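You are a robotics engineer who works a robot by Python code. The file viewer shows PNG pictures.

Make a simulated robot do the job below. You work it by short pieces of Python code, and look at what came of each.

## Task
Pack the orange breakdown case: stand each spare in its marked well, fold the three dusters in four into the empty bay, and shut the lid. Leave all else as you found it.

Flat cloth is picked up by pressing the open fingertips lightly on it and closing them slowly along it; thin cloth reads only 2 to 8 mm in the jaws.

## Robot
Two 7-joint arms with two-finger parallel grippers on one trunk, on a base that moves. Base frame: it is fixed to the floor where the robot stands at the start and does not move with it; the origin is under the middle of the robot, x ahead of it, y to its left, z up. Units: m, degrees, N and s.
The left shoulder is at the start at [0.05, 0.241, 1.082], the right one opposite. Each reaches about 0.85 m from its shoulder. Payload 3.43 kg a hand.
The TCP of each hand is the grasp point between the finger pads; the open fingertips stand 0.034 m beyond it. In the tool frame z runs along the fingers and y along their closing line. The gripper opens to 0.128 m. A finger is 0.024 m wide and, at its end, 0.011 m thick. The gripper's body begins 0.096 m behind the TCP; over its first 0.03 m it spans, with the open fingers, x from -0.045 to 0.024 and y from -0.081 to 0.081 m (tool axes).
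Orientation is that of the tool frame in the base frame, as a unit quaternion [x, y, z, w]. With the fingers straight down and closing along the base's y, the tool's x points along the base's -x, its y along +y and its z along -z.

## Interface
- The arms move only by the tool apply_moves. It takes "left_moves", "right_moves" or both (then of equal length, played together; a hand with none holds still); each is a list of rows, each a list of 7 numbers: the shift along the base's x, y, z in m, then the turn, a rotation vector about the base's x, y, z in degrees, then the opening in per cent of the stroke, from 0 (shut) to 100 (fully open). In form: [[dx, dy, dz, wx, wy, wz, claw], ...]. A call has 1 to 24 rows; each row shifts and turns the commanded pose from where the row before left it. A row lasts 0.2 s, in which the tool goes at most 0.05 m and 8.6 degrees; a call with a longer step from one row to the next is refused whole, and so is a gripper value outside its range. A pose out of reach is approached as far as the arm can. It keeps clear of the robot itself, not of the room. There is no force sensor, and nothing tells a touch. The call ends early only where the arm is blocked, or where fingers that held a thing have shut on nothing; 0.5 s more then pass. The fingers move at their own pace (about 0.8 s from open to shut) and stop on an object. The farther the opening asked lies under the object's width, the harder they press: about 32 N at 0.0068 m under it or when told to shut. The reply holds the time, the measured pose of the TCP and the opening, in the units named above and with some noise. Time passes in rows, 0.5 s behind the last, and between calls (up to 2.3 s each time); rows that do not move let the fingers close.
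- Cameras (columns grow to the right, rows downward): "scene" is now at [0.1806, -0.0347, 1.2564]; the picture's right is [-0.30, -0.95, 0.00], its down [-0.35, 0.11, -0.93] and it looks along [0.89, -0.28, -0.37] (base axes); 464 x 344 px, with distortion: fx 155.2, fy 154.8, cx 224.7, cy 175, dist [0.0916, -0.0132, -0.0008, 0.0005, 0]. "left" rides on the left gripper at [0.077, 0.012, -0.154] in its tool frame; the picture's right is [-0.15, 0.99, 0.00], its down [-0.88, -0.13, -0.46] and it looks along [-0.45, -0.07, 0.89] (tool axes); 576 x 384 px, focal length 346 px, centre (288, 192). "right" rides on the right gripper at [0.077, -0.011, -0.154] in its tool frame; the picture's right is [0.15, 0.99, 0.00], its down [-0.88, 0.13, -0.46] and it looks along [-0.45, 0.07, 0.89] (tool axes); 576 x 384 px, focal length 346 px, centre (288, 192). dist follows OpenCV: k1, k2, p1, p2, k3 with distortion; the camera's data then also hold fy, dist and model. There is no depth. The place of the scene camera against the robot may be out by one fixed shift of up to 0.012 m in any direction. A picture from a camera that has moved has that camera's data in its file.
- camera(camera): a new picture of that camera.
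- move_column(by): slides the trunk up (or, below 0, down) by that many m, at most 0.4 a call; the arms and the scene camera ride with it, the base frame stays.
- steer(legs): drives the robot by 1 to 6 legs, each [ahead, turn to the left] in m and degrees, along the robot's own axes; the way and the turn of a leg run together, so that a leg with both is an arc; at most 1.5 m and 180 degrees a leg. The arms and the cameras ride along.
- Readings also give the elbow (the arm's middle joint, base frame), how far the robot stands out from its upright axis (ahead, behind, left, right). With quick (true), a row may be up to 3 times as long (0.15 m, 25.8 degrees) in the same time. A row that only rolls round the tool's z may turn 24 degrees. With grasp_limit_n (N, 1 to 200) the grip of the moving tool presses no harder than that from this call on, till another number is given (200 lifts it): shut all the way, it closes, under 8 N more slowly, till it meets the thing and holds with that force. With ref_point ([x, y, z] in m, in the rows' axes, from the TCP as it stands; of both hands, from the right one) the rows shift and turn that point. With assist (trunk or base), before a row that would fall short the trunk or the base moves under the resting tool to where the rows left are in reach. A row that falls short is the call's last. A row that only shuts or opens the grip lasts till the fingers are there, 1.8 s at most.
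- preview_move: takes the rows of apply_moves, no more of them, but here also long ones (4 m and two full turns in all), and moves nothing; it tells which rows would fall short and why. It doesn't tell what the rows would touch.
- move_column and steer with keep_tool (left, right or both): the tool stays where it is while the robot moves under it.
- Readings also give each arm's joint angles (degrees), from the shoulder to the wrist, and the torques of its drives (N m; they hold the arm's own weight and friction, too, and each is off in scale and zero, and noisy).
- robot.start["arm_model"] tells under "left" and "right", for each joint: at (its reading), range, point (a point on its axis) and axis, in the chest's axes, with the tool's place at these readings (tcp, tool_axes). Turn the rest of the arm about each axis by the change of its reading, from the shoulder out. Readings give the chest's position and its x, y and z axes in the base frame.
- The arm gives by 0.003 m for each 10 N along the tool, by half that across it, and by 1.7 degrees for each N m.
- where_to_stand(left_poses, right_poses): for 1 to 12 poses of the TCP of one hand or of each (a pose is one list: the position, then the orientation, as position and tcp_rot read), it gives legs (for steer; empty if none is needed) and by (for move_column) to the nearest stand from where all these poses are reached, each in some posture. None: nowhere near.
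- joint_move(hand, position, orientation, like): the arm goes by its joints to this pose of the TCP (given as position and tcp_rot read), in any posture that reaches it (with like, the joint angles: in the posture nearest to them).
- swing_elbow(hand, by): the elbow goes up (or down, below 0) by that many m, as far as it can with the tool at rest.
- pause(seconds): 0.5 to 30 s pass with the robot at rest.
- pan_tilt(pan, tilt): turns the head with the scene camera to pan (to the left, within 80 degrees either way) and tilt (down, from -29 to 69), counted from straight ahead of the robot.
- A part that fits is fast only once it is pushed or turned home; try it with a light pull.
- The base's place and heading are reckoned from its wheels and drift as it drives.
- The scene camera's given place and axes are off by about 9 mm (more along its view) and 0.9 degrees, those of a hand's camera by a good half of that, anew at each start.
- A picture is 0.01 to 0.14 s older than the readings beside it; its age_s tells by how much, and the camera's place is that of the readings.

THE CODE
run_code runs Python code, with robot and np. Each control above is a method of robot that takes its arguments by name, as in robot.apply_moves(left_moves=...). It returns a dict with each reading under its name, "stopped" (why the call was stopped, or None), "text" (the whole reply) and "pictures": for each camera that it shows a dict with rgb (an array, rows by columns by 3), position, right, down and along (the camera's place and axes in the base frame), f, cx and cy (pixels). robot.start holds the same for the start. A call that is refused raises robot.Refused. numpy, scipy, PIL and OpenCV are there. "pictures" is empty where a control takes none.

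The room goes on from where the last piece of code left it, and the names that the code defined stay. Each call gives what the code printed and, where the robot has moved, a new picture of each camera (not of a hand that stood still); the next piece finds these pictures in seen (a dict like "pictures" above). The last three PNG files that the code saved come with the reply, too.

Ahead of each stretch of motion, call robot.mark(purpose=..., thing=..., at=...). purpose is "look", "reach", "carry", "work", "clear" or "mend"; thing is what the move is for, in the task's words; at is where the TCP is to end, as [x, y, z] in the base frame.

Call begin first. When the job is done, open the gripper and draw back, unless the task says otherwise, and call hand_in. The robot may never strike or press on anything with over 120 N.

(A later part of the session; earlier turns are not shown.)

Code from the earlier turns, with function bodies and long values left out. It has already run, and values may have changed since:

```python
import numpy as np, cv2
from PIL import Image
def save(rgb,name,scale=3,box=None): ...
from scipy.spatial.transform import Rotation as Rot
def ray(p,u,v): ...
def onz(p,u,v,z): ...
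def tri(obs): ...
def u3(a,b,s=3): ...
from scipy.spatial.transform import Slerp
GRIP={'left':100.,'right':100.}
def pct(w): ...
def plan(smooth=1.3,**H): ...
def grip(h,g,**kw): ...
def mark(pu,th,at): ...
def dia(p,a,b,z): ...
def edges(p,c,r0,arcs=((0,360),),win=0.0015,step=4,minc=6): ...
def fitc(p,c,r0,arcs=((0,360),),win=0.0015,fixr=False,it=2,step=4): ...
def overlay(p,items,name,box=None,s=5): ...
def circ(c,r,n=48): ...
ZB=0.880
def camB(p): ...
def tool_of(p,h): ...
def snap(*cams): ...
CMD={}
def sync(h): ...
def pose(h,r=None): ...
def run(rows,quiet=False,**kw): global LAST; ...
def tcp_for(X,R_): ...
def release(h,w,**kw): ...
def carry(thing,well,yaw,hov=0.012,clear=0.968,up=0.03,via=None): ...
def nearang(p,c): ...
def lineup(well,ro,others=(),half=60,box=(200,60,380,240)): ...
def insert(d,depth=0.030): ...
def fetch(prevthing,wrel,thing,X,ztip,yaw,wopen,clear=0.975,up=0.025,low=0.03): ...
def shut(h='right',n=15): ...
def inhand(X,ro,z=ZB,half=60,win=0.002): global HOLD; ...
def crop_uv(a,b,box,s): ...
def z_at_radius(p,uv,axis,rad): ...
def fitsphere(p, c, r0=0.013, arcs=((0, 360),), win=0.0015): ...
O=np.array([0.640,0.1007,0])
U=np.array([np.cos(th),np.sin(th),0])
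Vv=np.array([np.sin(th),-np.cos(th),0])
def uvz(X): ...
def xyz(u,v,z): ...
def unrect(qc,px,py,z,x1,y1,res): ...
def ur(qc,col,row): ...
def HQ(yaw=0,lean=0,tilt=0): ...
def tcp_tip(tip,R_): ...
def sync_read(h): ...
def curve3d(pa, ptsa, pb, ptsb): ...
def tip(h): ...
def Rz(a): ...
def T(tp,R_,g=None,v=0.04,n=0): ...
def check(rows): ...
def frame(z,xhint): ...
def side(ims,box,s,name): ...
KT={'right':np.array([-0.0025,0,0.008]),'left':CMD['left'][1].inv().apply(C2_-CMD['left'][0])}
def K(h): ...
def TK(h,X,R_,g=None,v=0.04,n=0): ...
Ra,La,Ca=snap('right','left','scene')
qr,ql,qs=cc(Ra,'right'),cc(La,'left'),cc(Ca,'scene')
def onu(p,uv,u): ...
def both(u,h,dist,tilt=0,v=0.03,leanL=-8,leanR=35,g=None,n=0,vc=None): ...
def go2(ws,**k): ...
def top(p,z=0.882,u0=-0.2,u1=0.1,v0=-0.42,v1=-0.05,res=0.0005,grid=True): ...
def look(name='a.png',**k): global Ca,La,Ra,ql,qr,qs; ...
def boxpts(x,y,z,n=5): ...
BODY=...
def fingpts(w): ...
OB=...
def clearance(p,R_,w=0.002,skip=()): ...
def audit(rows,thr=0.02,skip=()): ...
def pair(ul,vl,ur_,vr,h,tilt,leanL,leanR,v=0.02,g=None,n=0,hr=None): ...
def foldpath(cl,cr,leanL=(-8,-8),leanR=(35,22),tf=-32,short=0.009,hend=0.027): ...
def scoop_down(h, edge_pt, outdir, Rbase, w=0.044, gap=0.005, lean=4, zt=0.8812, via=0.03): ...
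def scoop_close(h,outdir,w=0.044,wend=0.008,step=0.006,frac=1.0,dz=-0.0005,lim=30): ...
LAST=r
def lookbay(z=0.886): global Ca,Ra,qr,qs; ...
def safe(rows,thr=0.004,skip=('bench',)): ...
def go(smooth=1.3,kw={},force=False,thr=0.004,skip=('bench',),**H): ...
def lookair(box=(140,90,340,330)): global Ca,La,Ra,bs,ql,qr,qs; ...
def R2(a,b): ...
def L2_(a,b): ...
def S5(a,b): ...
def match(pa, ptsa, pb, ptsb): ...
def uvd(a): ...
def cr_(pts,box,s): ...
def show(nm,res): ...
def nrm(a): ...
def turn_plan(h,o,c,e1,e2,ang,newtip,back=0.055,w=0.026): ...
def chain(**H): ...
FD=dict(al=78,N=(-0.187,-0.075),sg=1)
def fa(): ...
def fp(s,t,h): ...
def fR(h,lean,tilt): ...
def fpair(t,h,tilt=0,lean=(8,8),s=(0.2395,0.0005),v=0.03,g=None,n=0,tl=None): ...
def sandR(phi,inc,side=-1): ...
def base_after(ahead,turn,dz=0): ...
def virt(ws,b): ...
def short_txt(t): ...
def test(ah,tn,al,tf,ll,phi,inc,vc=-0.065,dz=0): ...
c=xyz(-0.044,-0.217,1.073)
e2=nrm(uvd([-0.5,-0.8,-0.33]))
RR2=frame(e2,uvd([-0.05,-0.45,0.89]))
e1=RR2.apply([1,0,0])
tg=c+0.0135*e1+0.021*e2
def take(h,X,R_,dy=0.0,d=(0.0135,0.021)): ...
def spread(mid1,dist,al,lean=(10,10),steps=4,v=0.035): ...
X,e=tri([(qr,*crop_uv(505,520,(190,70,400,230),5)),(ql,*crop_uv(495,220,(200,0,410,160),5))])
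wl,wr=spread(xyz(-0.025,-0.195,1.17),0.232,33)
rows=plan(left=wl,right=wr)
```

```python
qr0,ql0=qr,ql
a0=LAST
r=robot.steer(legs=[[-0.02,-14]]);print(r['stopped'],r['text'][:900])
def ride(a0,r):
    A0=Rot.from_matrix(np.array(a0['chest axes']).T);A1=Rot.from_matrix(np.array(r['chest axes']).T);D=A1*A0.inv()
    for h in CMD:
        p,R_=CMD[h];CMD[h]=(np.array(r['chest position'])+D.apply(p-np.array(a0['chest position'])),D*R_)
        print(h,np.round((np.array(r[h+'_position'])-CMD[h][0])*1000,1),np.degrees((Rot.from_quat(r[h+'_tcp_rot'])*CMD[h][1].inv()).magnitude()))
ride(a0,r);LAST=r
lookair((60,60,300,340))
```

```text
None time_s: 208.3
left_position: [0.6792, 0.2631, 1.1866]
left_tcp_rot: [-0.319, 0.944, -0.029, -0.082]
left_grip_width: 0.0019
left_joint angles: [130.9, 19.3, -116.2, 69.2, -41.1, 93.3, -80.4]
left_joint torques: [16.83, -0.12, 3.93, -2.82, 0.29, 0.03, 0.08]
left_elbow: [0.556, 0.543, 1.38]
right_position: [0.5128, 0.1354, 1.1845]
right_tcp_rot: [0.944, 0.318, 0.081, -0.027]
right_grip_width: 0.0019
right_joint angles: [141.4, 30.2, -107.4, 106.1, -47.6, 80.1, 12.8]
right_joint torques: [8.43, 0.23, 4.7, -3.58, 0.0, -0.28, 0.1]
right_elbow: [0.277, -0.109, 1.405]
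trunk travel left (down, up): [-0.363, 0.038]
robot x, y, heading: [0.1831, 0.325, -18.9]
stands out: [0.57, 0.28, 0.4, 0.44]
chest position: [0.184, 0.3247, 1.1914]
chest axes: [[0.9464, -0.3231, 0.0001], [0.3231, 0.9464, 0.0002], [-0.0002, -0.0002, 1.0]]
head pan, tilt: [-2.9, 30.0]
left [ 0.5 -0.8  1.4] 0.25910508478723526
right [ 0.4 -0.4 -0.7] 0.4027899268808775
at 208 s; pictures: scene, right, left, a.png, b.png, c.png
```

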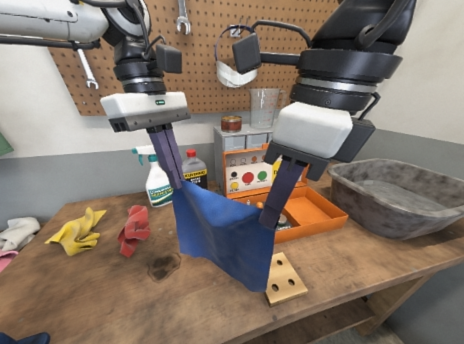

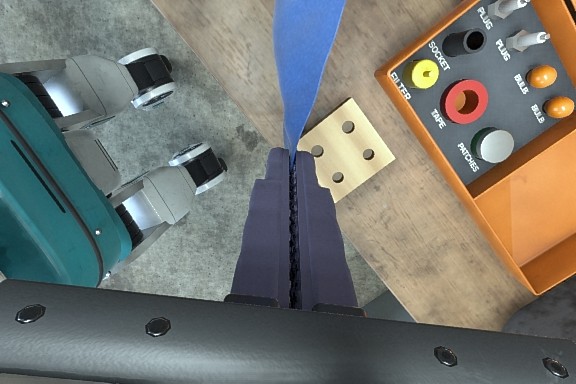

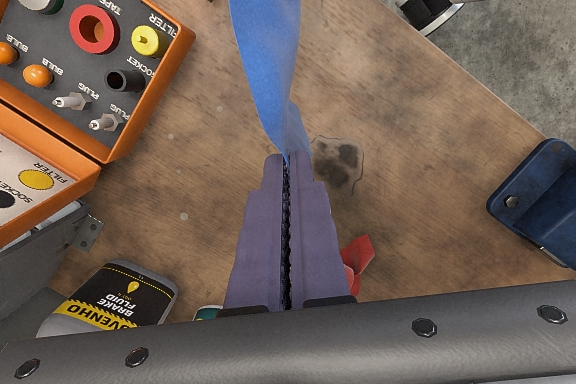

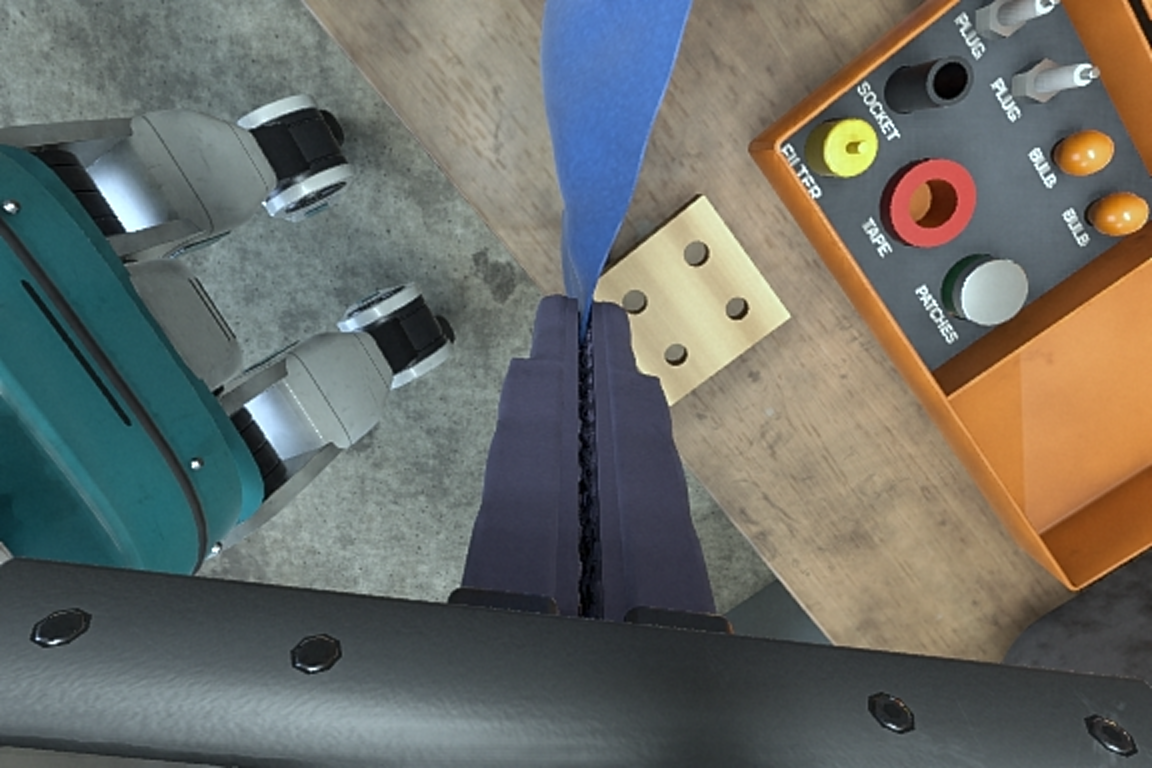

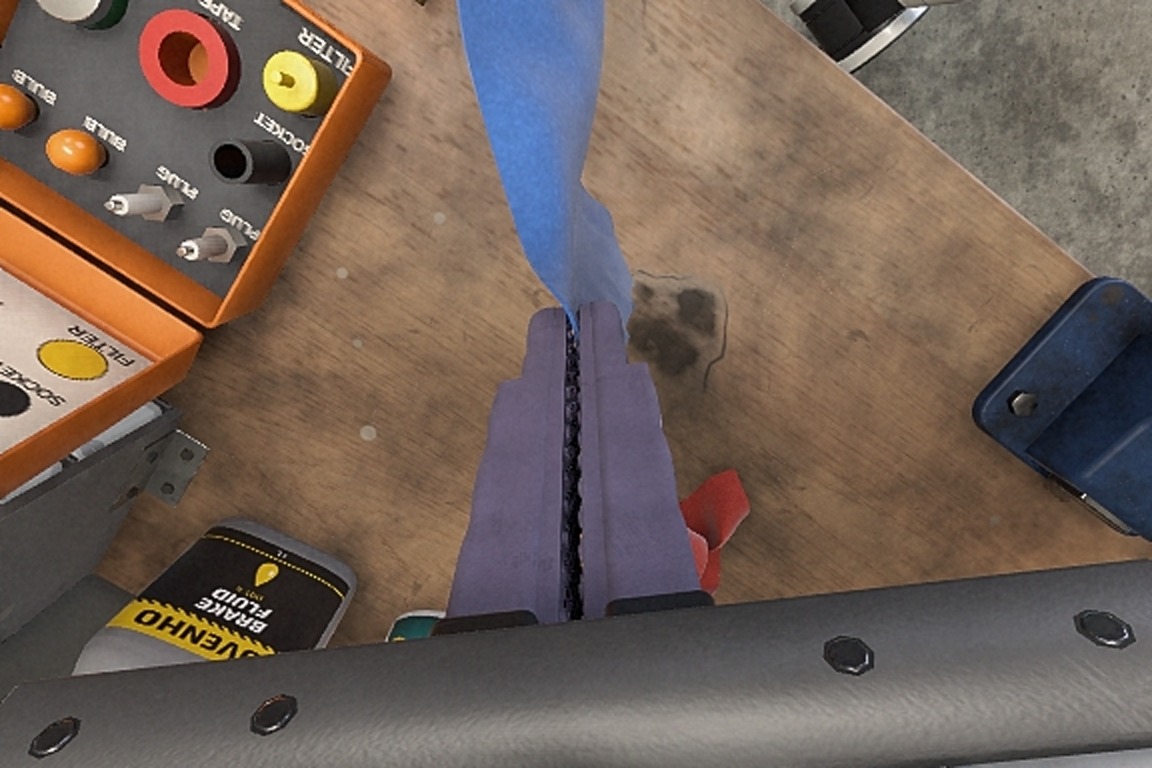

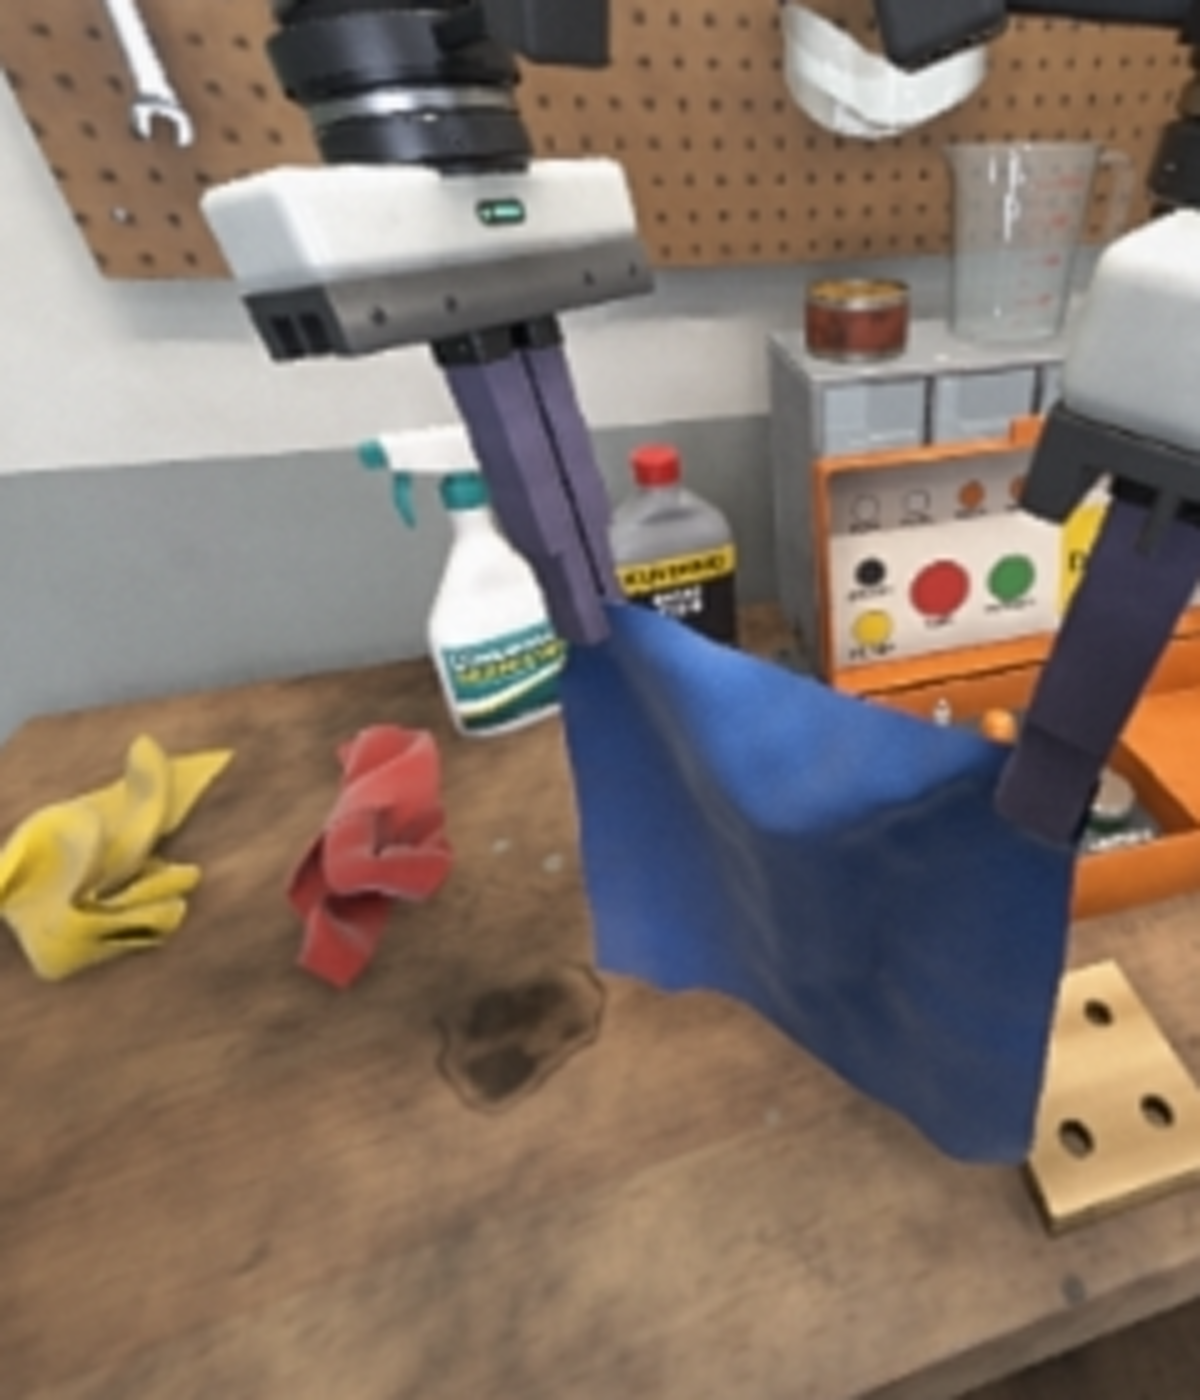

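```python
for a,b,z in [((209,246),(368,433),0.88),((212,61),(342,272),0.88),((215,143),(357,343),0.88),((328,24),(438,217),0.88),((877,366),(1023,404),0.9)]:
    print('L',uvz(onz(ql0,*u3(*a,2),z)),uvz(onz(ql,*u3(*b,2),z)))
for a,b,z in [((741,339),(749,148),0.941),((918,513),(992,289),0.93),((884,430),(932,202),0.92)]:
    print('R',uvz(onz(qr0,*u3(*a,2),z)),uvz(onz(qr,*u3(*b,2),z)))
print('corner',uvz(onz(qr,*u3(1075,592,2),0.941)),uvz(onz(ql,*u3(392,68,2),0.941)))
for p in [(302,0),(450,182),(540,293),(680,463),(830,643)]: print('edgeR',uvz(onz(qr,*u3(*p,2),0.88)))
for p in [(762,0),(900,116),(1095,277)]: print('edgeL',uvz(onz(ql,*u3(*p,2),0.88)))
for p in [(703,194),(790,317),(675,404)]: print('block',uvz(onz(qr,*u3(*p,2),0.902)))
print(uvz(K('left')),uvz(K('right')))
Image.fromarray(np.hstack([top(ql,u0=-0.22,u1=0.15,v0=-0.35,v1=0.05,res=0.0007),top(qr,u0=-0.22,u1=0.15,v0=-0.35,v1=0.05,res=0.0007)])).save('a.png')
```

```text
L [ 0.2218 -0.1059  0.88  ] [ 0.2213 -0.1056  0.88  ]
L [ 0.1307 -0.0325  0.88  ] [ 0.1288 -0.0318  0.88  ]
L [ 0.1673 -0.0656  0.88  ] [ 0.1666 -0.0651  0.88  ]
L [ 0.0598 -0.0672  0.88  ] [ 0.0594 -0.0668  0.88  ]
L [-0.0675 -0.4619  0.9   ] [-0.0675 -0.4617  0.9   ]
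R [-0.003  -0.0171  0.941 ] [-0.0088 -0.005   0.941 ]
R [0.0661 0.1541 0.93  ] [0.0645 0.1599 0.93  ]
R [0.0656 0.0906 0.92  ] [0.0653 0.0942 0.92  ]
corner [0.0028 0.3825 0.941 ] [-0.0048 -0.0132  0.941 ]
edgeR [-0.158  -0.2348  0.88  ]
edgeR [-0.1596 -0.1012  0.88  ]
edgeR [-0.1608 -0.0086  0.88  ]
edgeR [-0.1617  0.1548  0.88  ]
edgeR [-0.1618  0.3631  0.88  ]
edgeL [-0.1638 -0.1617  0.88  ]
edgeL [-0.1621 -0.2749  0.88  ]
edgeL [-0.1609 -0.4499  0.88  ]
block [-0.0385  0.0052  0.902 ]
block [-0.0394  0.1058  0.902 ]
block [-0.1351  0.1065  0.902 ]
[ 0.0307 -0.1737  1.1701] [-0.1385 -0.015   1.17  ]
at 208 s; pictures: a.png
```

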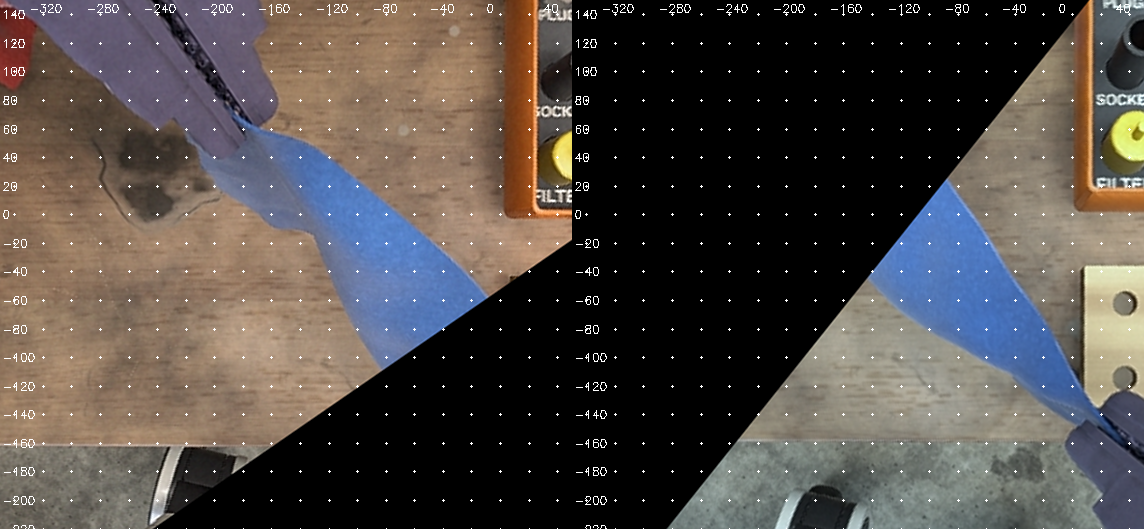

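```python
FD.update(sg=1,al=48,N=(-0.184,-0.063))
LE=(10,10);SS=(0.2405,0.0005)
ws=[fpair(0.053,0.256,lean=LE,s=SS,v=.014),fpair(0.047,0.240,lean=LE,s=SS,v=.012),fpair(0.017,0.222,lean=LE,s=SS,v=.018),fpair(-0.083,0.118,-3,lean=LE,s=SS,v=.02)]
rows=plan(left=[w[0] for w in ws],right=[w[1] for w in ws]);print(check(rows));audit(rows,0.03)
mark('work','blue duster',ws[-1][1]['p'])
go2(ws)
TOP=dict(u0=-0.26,u1=0.1,v0=-0.33,v1=0.04,res=0.0006)
look(**TOP);save(Ca['rgb'],'c.png',6,(130,180,320,344))
```

```text
every row is in reach
left 15 {}
right 15 {}
left t 213.8 N 15 [0.5995 0.3832 1.0146] err [ 0.6 -0.5  1.5] w 0.0019 q [127.5, 46.1, -125.4, 114.9, -58.5, 73.2, -69.8] cz 1.192
right t 213.8 N 15 [0.4236 0.2545 1.0124] err [ 0.1  0.1 -0.7] w 0.0019 q [137.5, 9.8, -113.2, 131.5, -63.5, 44.7, 50.3] cz 1.192
at 214 s; pictures: scene, right, left, a.png, c.png
```

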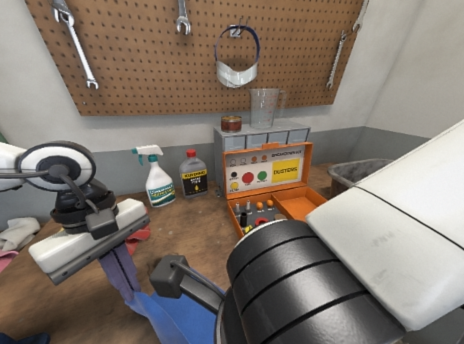

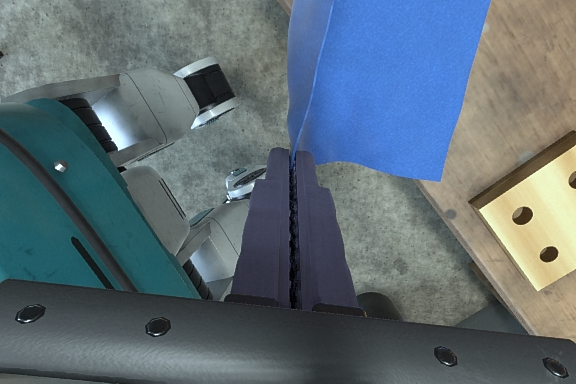

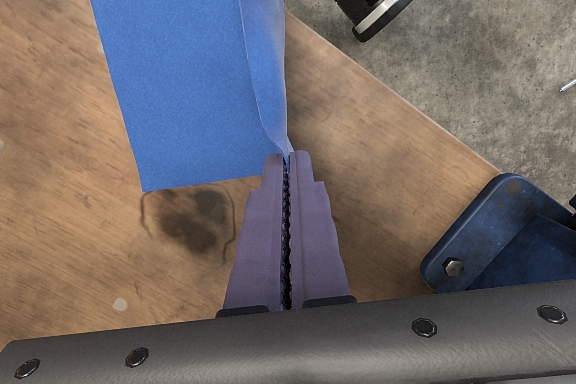

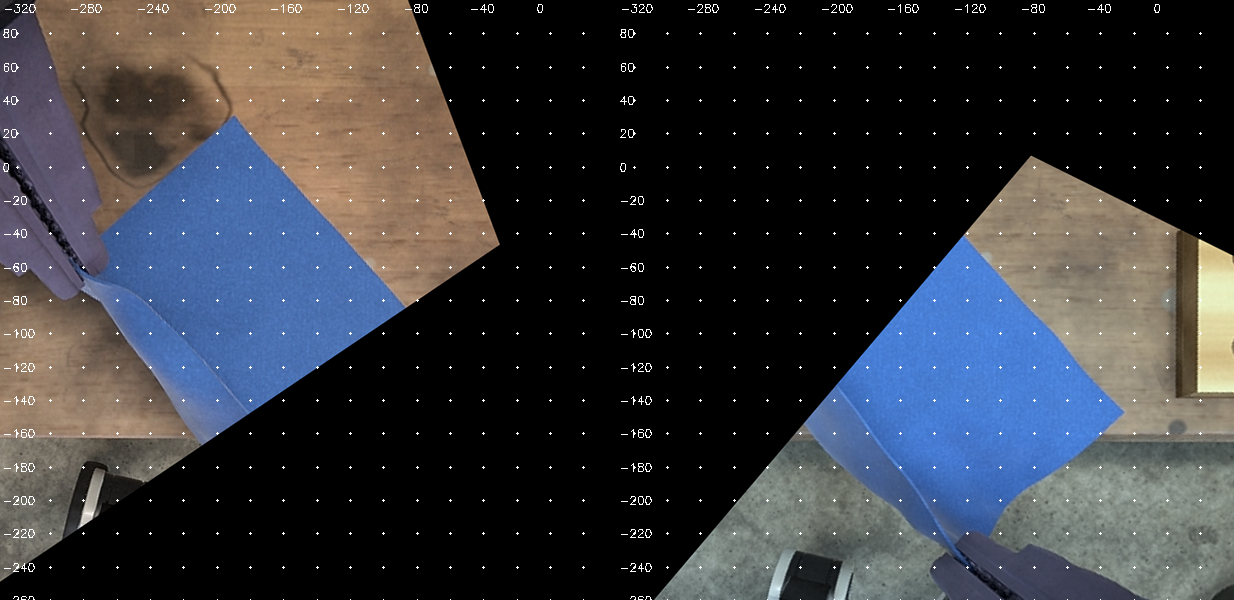

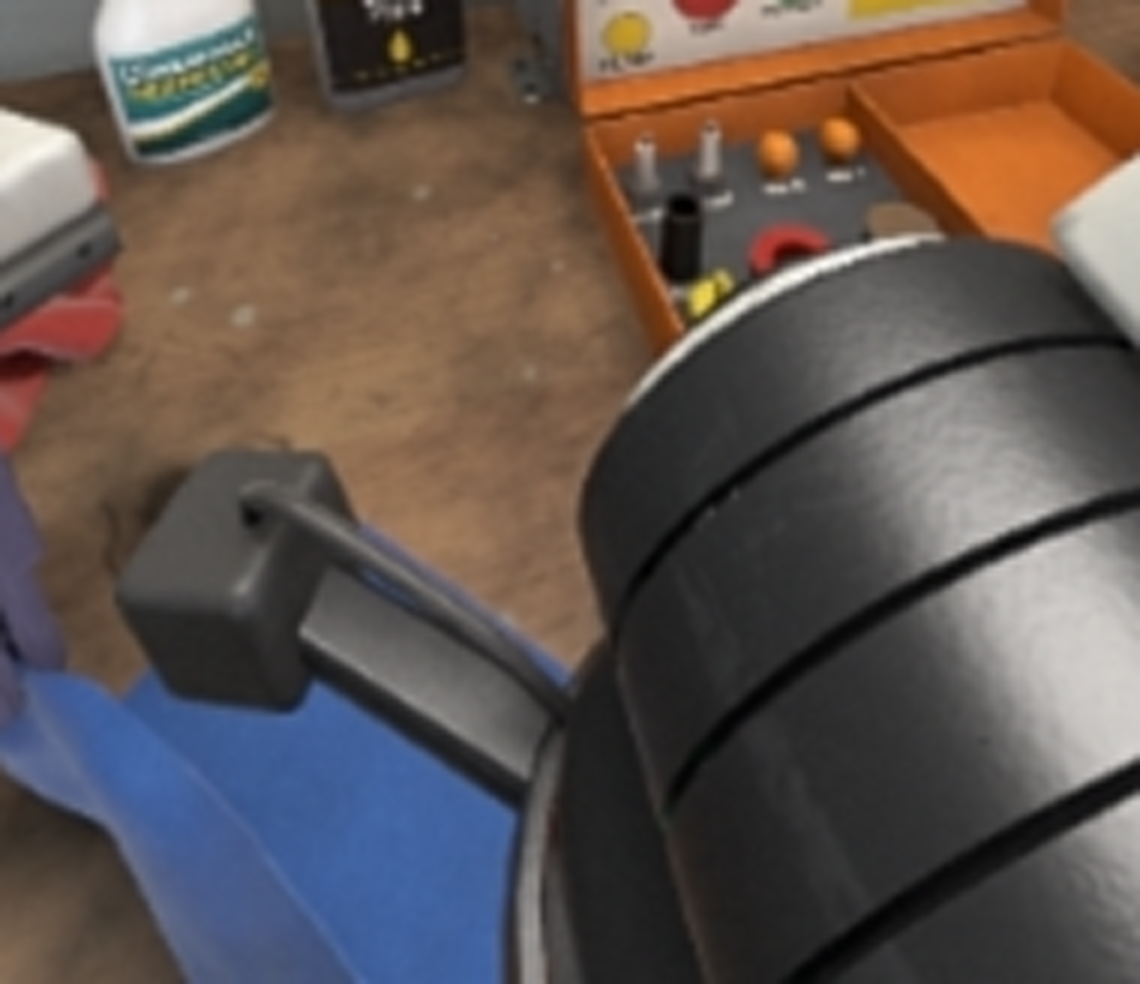

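```python
def setFD(cl,cr):
    cl,cr=np.array(cl),np.array(cr);d=cl-cr;L=np.linalg.norm(d);al=np.degrees(np.arctan2(d[0],-d[1]));FD.update(al=al,sg=1)
    f=np.array([np.cos(np.radians(al)),np.sin(np.radians(al))]);FD['N']=tuple(cr-0.06*f);return L
def fold1(L,tf=-30,short=0.010,hend=0.031,lean=(10,10)):
    ws=[];s=(L/2+0.12,L/2-0.12)
    for du,h,f in ((-0.112,0.112,0.15),(-0.065,0.094,0.5),(-0.028,0.060,0.85),(-short,hend,1.0)):
        ws.append(fpair(0.06+du,h,tf*f,lean=lean,s=s,v=0.02 if f<1 else 0.014))
    out=[fpair(0.06-short+0.028,hend+0.02,tf+5,lean=lean,s=s,v=0.02)]
    return ws,out
L=setFD((0.0305,-0.190),(-0.147,-0.026));print(FD,L)
for tf in (-32,-30,-28,-26):
    ws,out=fold1(L,tf);rows=plan(left=[w[0] for w in ws+out],right=[w[1] for w in ws+out]);print(tf,short_txt(check(rows)));audit(rows,0.02)
```

```text
{'al': np.float64(47.263808136272516), 'N': (np.float64(-0.18771742535858016), np.float64(-0.07006916464114622)), 'sg': 1} 0.24166557471017672
-32 every row is in reach
left 13 {'bench': (0.0129, 9)}
right 13 {'bench': (0.0129, 9), 'block': (0.0148, 12)}
-30 every row is in reach
left 13 {'bench': (0.0129, 9)}
right 13 {'bench': (0.0129, 9), 'block': (0.0142, 12)}
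-28 every row is in reach
left 12 {'bench': (0.0124, 9)}
right 12 {'bench': (0.0124, 9), 'block': (0.0137, 11)}
-26 every row is in reach
left 12 {'bench': (0.0125, 9)}
right 12 {'bench': (0.0125, 9), 'block': (0.0132, 11)}
at 214 s; pictures: scene
```

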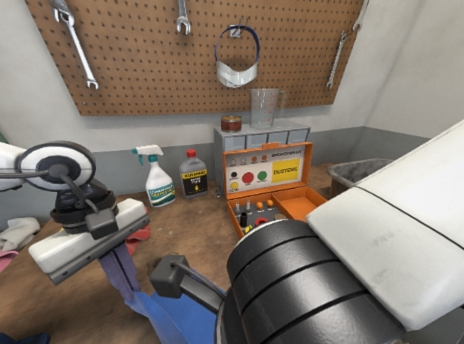

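```python
OB['block']=((-0.14,-0.037),(0.003,0.108),0.902)
ws,out=fold1(L,-32)
mark('work','blue duster',ws[-1][1]['p'])
go2(ws)
look(**TOP)
```

```text
left t 216.8 N 11 [0.6782 0.2801 0.9251] err [-0.  -1.1  1.3] w 0.0019 q [95.1, 1.2, -125.2, 42.3, -48.7, 103.1, -87.4] cz 1.192
right t 216.8 N 11 [0.5053 0.1493 0.9234] err [ 0.8 -0.4 -0.4] w 0.0019 q [101.6, 36.0, -117.9, 105.0, -50.5, 56.0, -4.3] cz 1.192
at 217 s; pictures: scene, right, left, a.png
```

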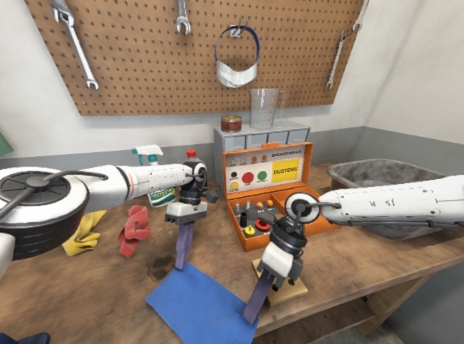

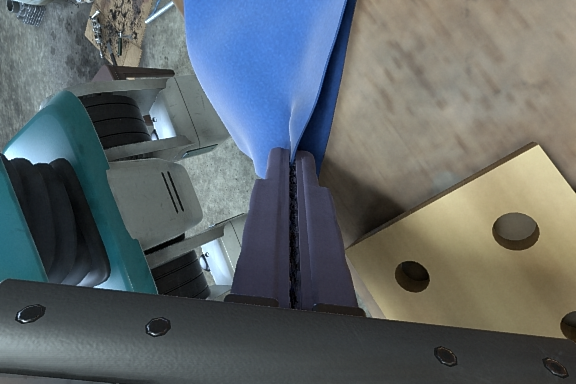

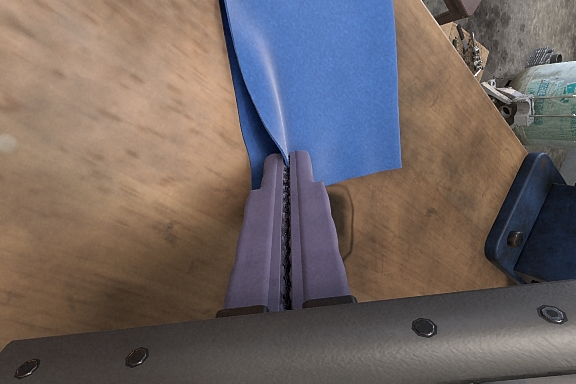

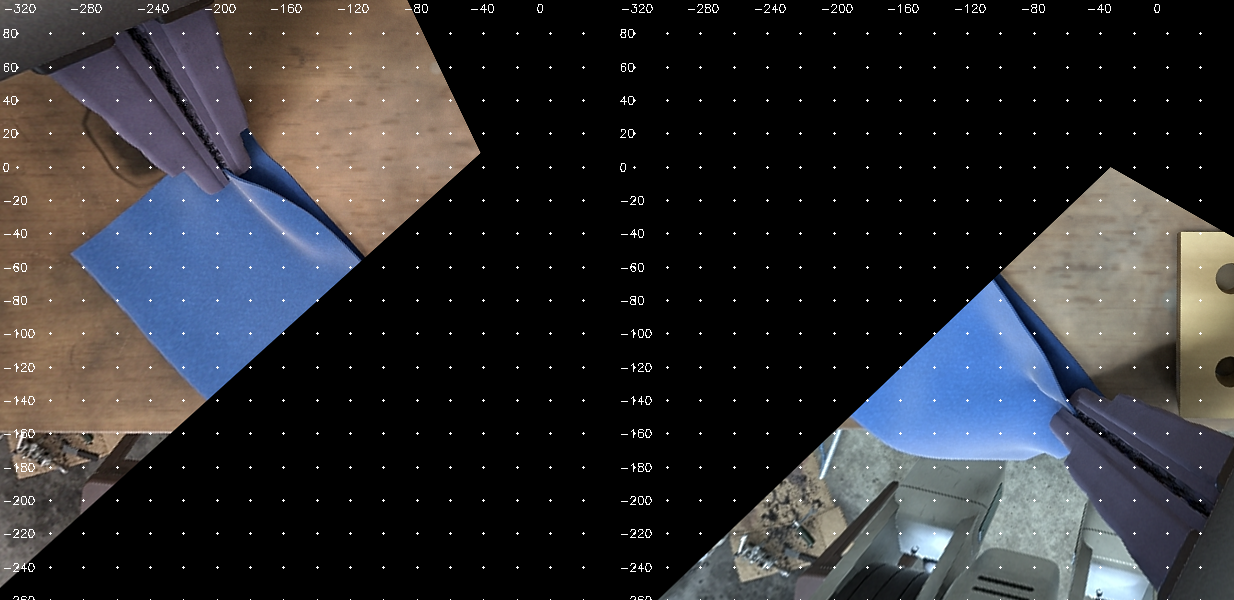

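```python
def unfold_hands(out,tipR=(-0.175,0.01,0.935),Rr_=None,left_to=None):
    mark('clear','duster',out[0][1]['p'])
    run({'left':[[0,0,0,0,0,0,pct(0.015)]],'right':[[0,0,0,0,0,0,pct(0.015)]]},quiet=True)
Rs=sandR(72,32)
wl=[out[0][0],T(xyz(-0.03,-0.21,0.99),HQ(55,-12),v=0.03)]
wr=[out[0][1],T(xyz(-0.188,-0.012,0.935),Slerp([0,1],Rot.concatenate([out[0][1]['R'],Rs]))(0.85),pct(0.04),v=0.03)]
GRIP0=dict(GRIP);GRIP.update(left=pct(0.015),right=pct(0.015))
rows=plan(left=wl,right=wr);print(check(rows));audit(rows,0.03);GRIP.update(GRIP0)
```

```text
every row is in reach
left 18 {'bench': (0.008, 0)}
right 18 {'bench': (0.008, 0), 'block': (0.0044, 2)}
at 217 s; pictures: scene
```

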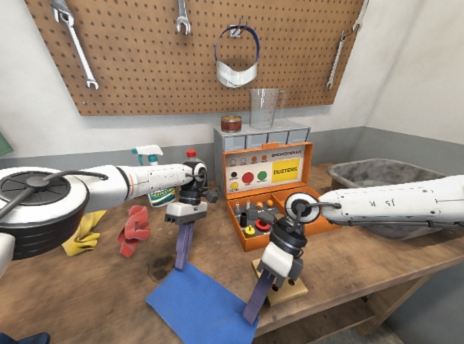

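```python
def letgo1(L,leftw,tf=-32,short=0.010,hend=0.031,lean=(10,10),Rs=None,tipR=(-0.188,-0.012,0.935)):
    s=(L/2+0.12,L/2-0.12);o=fpair(0.06-short+0.022,hend+0.026,tf+3,lean=lean,s=s,v=0.018)
    sl=Slerp([0,1],Rot.concatenate([o[1]['R'],Rs]))
    wr=[o[1],T(xyz(-0.165,-0.015,0.945),sl(0.35)),T(xyz(*tipR),sl(0.85),pct(0.04),v=0.03)]
    wl=[o[0]]+leftw
    return wl,wr
wl,wr=letgo1(L,[T(xyz(0.01,-0.19,0.96),HQ(48,-10,-10)),T(xyz(-0.02,-0.22,0.99),HQ(55,-12),v=0.03)],Rs=Rs)
GRIP.update(left=pct(0.015),right=pct(0.015))
rows=plan(left=wl,right=wr);print(check(rows));audit(rows,0.03);assert not safe(rows,0.006)
mark('clear','blue duster',wr[-1]['p'])
run({'left':[[0,0,0,0,0,0,pct(0.015)]],'right':[[0,0,0,0,0,0,pct(0.015)]]},quiet=True)
go(left=wl,right=wr)
look(**TOP);save(Ra['rgb'],'b.png',2)
```

```text
every row is in reach
left 18 {'bench': (0.0088, 0)}
right 18 {'bench': (0.0088, 0), 'block': (0.0176, 0)}
left t 221.7 N 18 [0.6424 0.3289 1.0248] err [0.1 0.3 1.5] w 0.0149 q [128.6, 41.3, -126.2, 111.0, -61.3, 61.7, -56.9] cz 1.1917
right t 221.7 N 18 [0.4427 0.1068 0.956 ] err [ 0.9 -0.6 -0.2] w 0.0399 q [94.9, 79.5, -117.0, 136.8, -69.9, 29.9, -119.5] cz 1.1917
at 222 s; pictures: scene, right, left, a.png, b.png
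```

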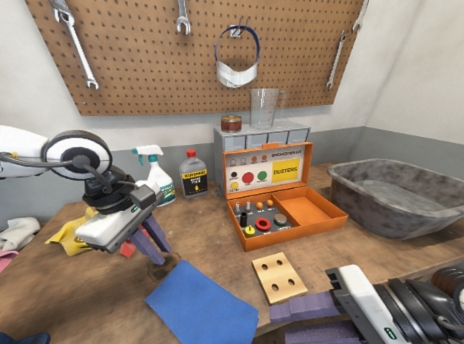

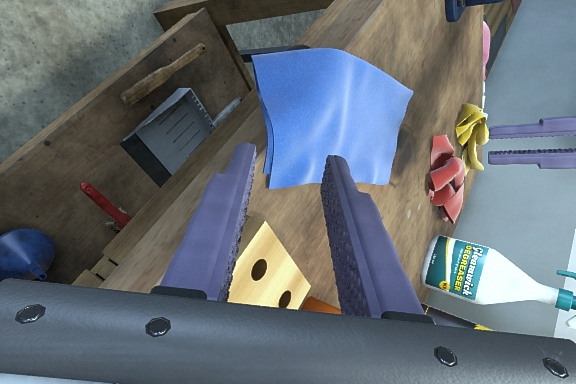

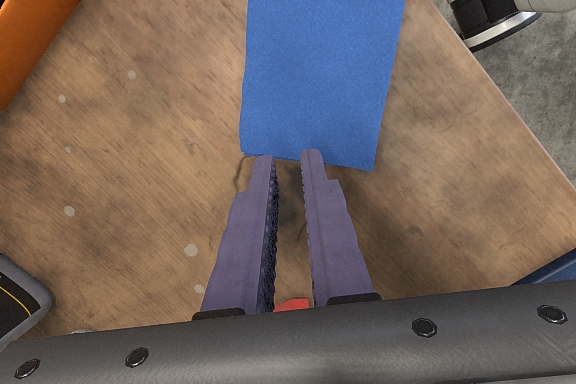

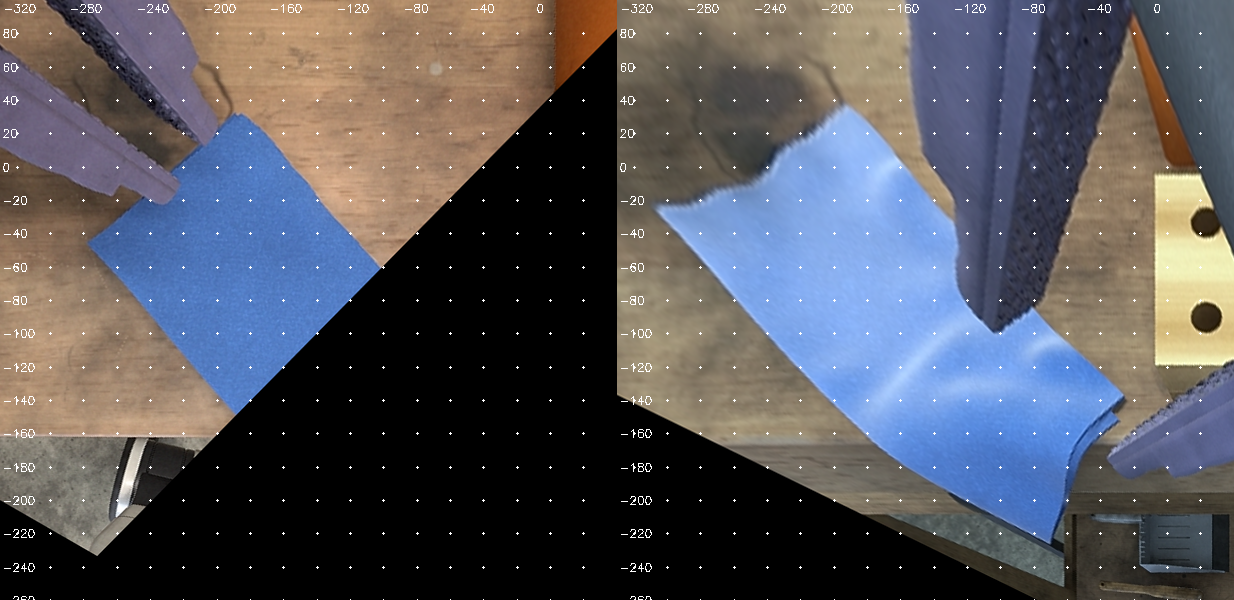

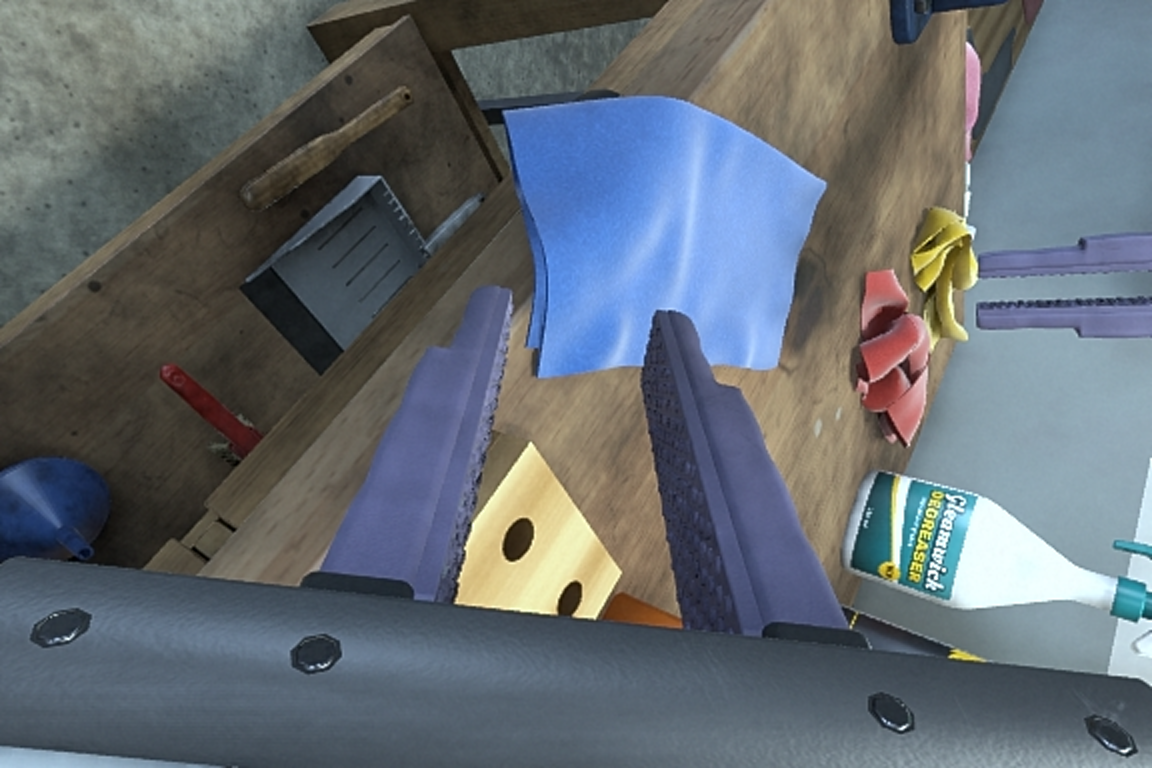

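```python
def onv(p,uv,v):
    o,d=ray(p,*uv);return o+d*(v-(o-O)@Vv)/(d@Vv)
def endcurve(p,pts,P0,al,step=0.005,n=24):
    B=np.array(pts,float);s=np.r_[0,np.cumsum(np.linalg.norm(np.diff(B,axis=0),axis=1))];t=np.linspace(0,s[-1],600);Bd=np.c_[np.interp(t,s,B[:,0]),np.interp(t,s,B[:,1])]
    out=[np.array(P0)];i0=0
    for k in range(1,n+1):
        v=uvz(P0)[1]-k*step*np.sin(np.radians(al))
        Xs=np.array([onv(p,b,v) for b in Bd[i0:]]);d=np.linalg.norm(Xs-out[-1],axis=1);j=int(np.argmin(d))
        while j<len(d)-1 and d[j]<step: j+=1
        i0+=j;out.append(Xs[j])
        if i0>=len(Bd)-1: break
    return np.array(out)
save(Ra['rgb'],'a.png',6,(235,35,385,200))
print(uvz(onz(qr,*u3(538,377,2),0.884)),uvz(onz(qr,*u3(527,347,2),0.882)),uvz(qr['position']))
for v in (-0.10,-0.11,-0.12): print(uvz(onv(qr,u3(503,111,2),v)))
C=endcurve(qr,[u3(*q,2) for q in [(527,347),(532,300),(534,270),(529,235),(520,195),(512,160),(503,111)]],onz(qr,*u3(527,347,2),0.882),FD['al'])
for X in C: print(uvz(X))
```

```text
[-0.1387 -0.0252  0.884 ] [-0.1512 -0.0294  0.882 ] [-0.3136  0.0875  1.0622]
[-0.2096 -0.1     0.8487]
[-0.204  -0.11    0.8373]
[-0.1985 -0.12    0.8259]
[-0.1512 -0.0294  0.882 ]
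[-0.1548 -0.033   0.882 ]
[-0.1583 -0.0367  0.882 ]
[-0.1618 -0.0404  0.8819]
[-0.1652 -0.0441  0.8817]
[-0.1686 -0.0477  0.8814]
[-0.172  -0.0514  0.8808]
[-0.1747 -0.0551  0.8786]
[-0.1775 -0.0588  0.8766]
[-0.1801 -0.0624  0.8742]
[-0.1817 -0.0661  0.8712]
[-0.1833 -0.0698  0.8682]
[-0.1848 -0.0734  0.8652]
[-0.1863 -0.0771  0.8621]
[-0.1877 -0.0808  0.859 ]
[-0.1891 -0.0845  0.8559]
[-0.1906 -0.0881  0.8529]
[-0.192  -0.0918  0.8498]
[-0.1943 -0.0955  0.8472]
[-0.1966 -0.0991  0.8446]
[-0.1989 -0.1028  0.8421]
[-0.2011 -0.1065  0.8395]
[-0.2034 -0.1102  0.8369]
[-0.2019 -0.1138  0.833 ]
at 222 s; pictures: a.png
```

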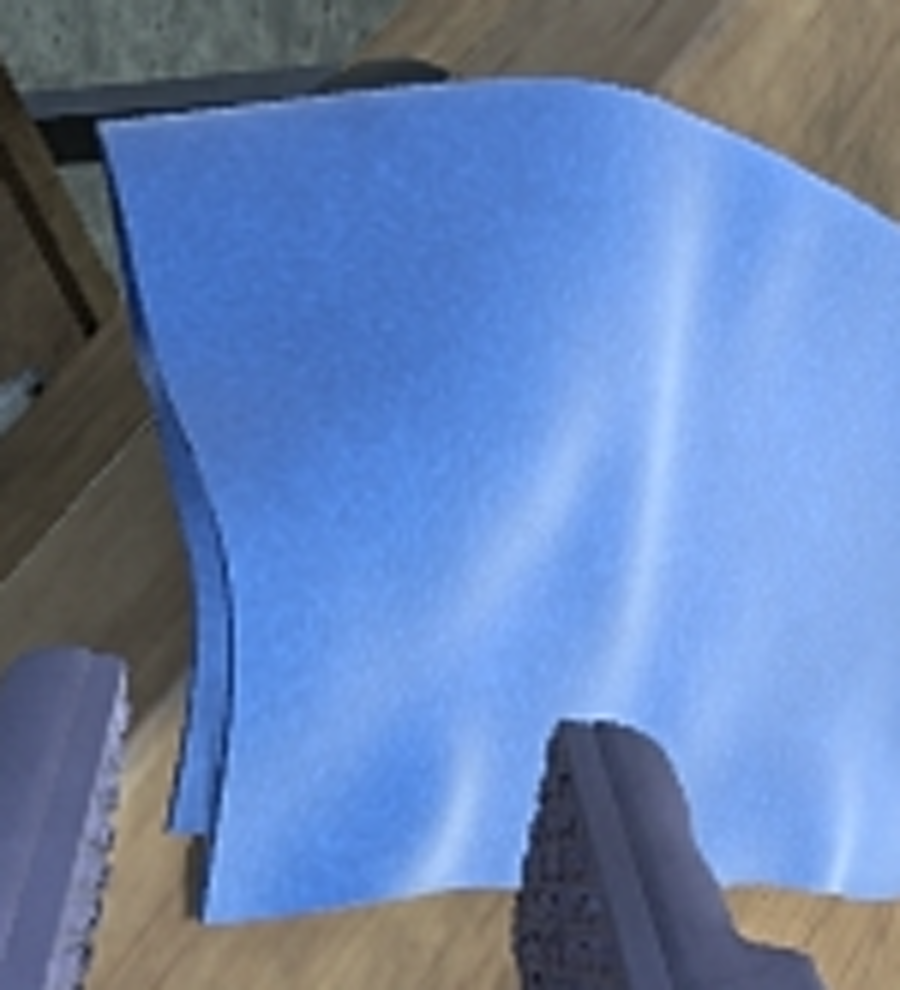

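```python
UE=-0.161
def droop_model(C):
    Q=np.array([uvz(X) for X in C[:-1]]);arc=np.r_[0,np.cumsum(np.hypot(np.diff(Q[:,0]),np.diff(Q[:,2])))];uf=Q[0,0]-arc
    al=np.radians(FD['al']);a=np.array([np.sin(al),-np.cos(al)]);f=np.array([np.cos(al),np.sin(al)]);P=[]
    for x in np.arange(-0.012,0.11,0.003):
        for s in np.arange(0,0.12,0.003):
            q=Q[0,:2]-x*f+s*a
            u,z=(q[0],0.882) if q[0]>uf[0] else (np.interp(-q[0],-uf,Q[:,0]),np.interp(-q[0],-uf,Q[:,2]))
            P.append(xyz(u,q[1],z));P.append(xyz(u,q[1],z+0.004))
    return np.array(P)
def finger_gap(P,tp,R_,w):
    Lc=R_.inv().apply(P-tp);out=[]
    for sgn in (1,-1):
        th=np.where(Lc[:,2]>-0.03,0.011,0.018);y=sgn*Lc[:,1]
        d=np.stack([abs(Lc[:,0])-0.012,np.maximum(w/2-y,y-w/2-th),np.maximum(Lc[:,2],-0.13-Lc[:,2])],1)
        out.append(float(np.min(np.linalg.norm(np.maximum(d,0),axis=1)+np.minimum(d.max(1),0))))
    return out
def bench_gap(tp,R_,w):
    P=R_.apply(np.vstack([BODY,fingpts(w)]))+tcp_tip(tp,R_);u=(P-O)@U;d=np.stack([UE-u,P[:,2]-ZB],1)
    return float(np.min(np.linalg.norm(np.maximum(d,0),axis=1)+np.minimum(d.max(1),0)))
PC=droop_model(C)
def sandR(phi,inc,roll=0):
    p_,i_=np.radians([phi,inc]);z=uvd([np.cos(p_)*np.cos(i_),-np.sin(p_)*np.cos(i_),-np.sin(i_)]);R_=frame(z,-uvd([np.sin(p_),np.cos(p_),0]))
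    return R_*Rot.from_euler('z',roll,degrees=True)
print(sandR(73,22,12).as_matrix())
for phi,inc,roll in ((73,22,0),(73,22,12),(73,22,-12),(73,15,0),(73,15,-15),(73,15,15)):
    R_=sandR(phi,inc,roll);zs=R_.apply([0,0,1])
    for zc,w in ((0.870,0.05),(0.868,0.06)):
        tp=xyz(-0.177,-0.092,zc)
        g=np.array([finger_gap(PC,tp-k*zs,R_,w) for k in np.arange(0,0.06,0.005)]).min(0)
        print(phi,inc,roll,zc,w,np.round(g*1000,1),round(bench_gap(tp,R_,w)*1000,1),round(bench_gap(xyz(-0.179,-0.092,0.880),R_,0.002)*1000,1))
```

```text
[[-0.8731  0.3328  0.3563]
 [ 0.4478  0.2584  0.856 ]
 [ 0.1928  0.9069 -0.3746]]
73 22 0 0.87 0.05 [7.4 6.2] 3.5 7.0
73 22 0 0.868 0.06 [10.  12.5] 3.1 7.0
73 22 12 0.87 0.05 [4.5 4. ] 1.3 5.9
73 22 12 0.868 0.06 [7.  9.6] 0.8 5.9
73 22 -12 0.87 0.05 [ 9.2 10.2] 0.7 2.7
73 22 -12 0.868 0.06 [11.8 16.5] 0.7 2.7
73 15 0 0.87 0.05 [8.4 5.7] 4.1 6.9
73 15 0 0.868 0.06 [11.1 11.7] 3.8 6.9
73 15 -15 0.87 0.05 [10.9 11.4] -3.9 -1.9
73 15 -15 0.868 0.06 [13.5 17.4] -3.9 -1.9
73 15 15 0.87 0.05 [4.6 2.4] 1.2 5.9
73 15 15 0.868 0.06 [7.1 7.4] 0.7 5.9
at 222 s; pictures: none, as the robot has not moved
```

```python
Rs=sandR(73,20,-4);zs=Rs.apply([0,0,1]);ts=xyz(-0.180,-0.092,0.869)
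print(np.array([finger_gap(PC,ts-k*zs,Rs,0.055) for k in np.arange(0,0.07,0.005)]).min(0),bench_gap(ts,Rs,0.055))
wr=[T(ts-0.06*zs,Rs,pct(0.055),v=0.025)]
rows=plan(right=wr+[T(ts,Rs)]);print(check(rows));audit(rows,0.03)
def path_gap(rows,h='right'):
    p,R_=CMD[h];o=[]
    for w in rows[h]:
        p=p+np.array(w[:3]);R_=Rot.from_rotvec(w[3:6],degrees=True)*R_;tp=p+R_.apply([0,0,0.034]);o.append((round(bench_gap(tp,R_,w[6]*0.00128)*1000),*np.round(np.array(finger_gap(PC,tp,R_,w[6]*0.00128))*1000)))
    return np.array(o).T
print(path_gap(rows))
mark('reach','blue duster',tcp_tip(ts,Rs))
go(right=wr)
look(**TOP);save(Ra['rgb'],'b.png',2)
```

```text
[0.0101 0.0103] 0.007348678908171786
every row is in reach
right 7 {'bench': (-0.0488, 6)}
[[39. 33. 28. 24. 21. 12.  7.]
 [66. 57. 48. 40. 29. 16. 10.]
 [55. 46. 39. 34. 28. 16. 10.]]
right t 224.1 N 6 [0.4372 0.1283 0.9005] err [ 1.3  0.  -0.6] w 0.0548 q [-6.8, 58.5, -22.8, 122.4, -65.0, 48.2, -172.1] cz 1.1925
at 224 s; pictures: scene, right, a.png, b.png
```

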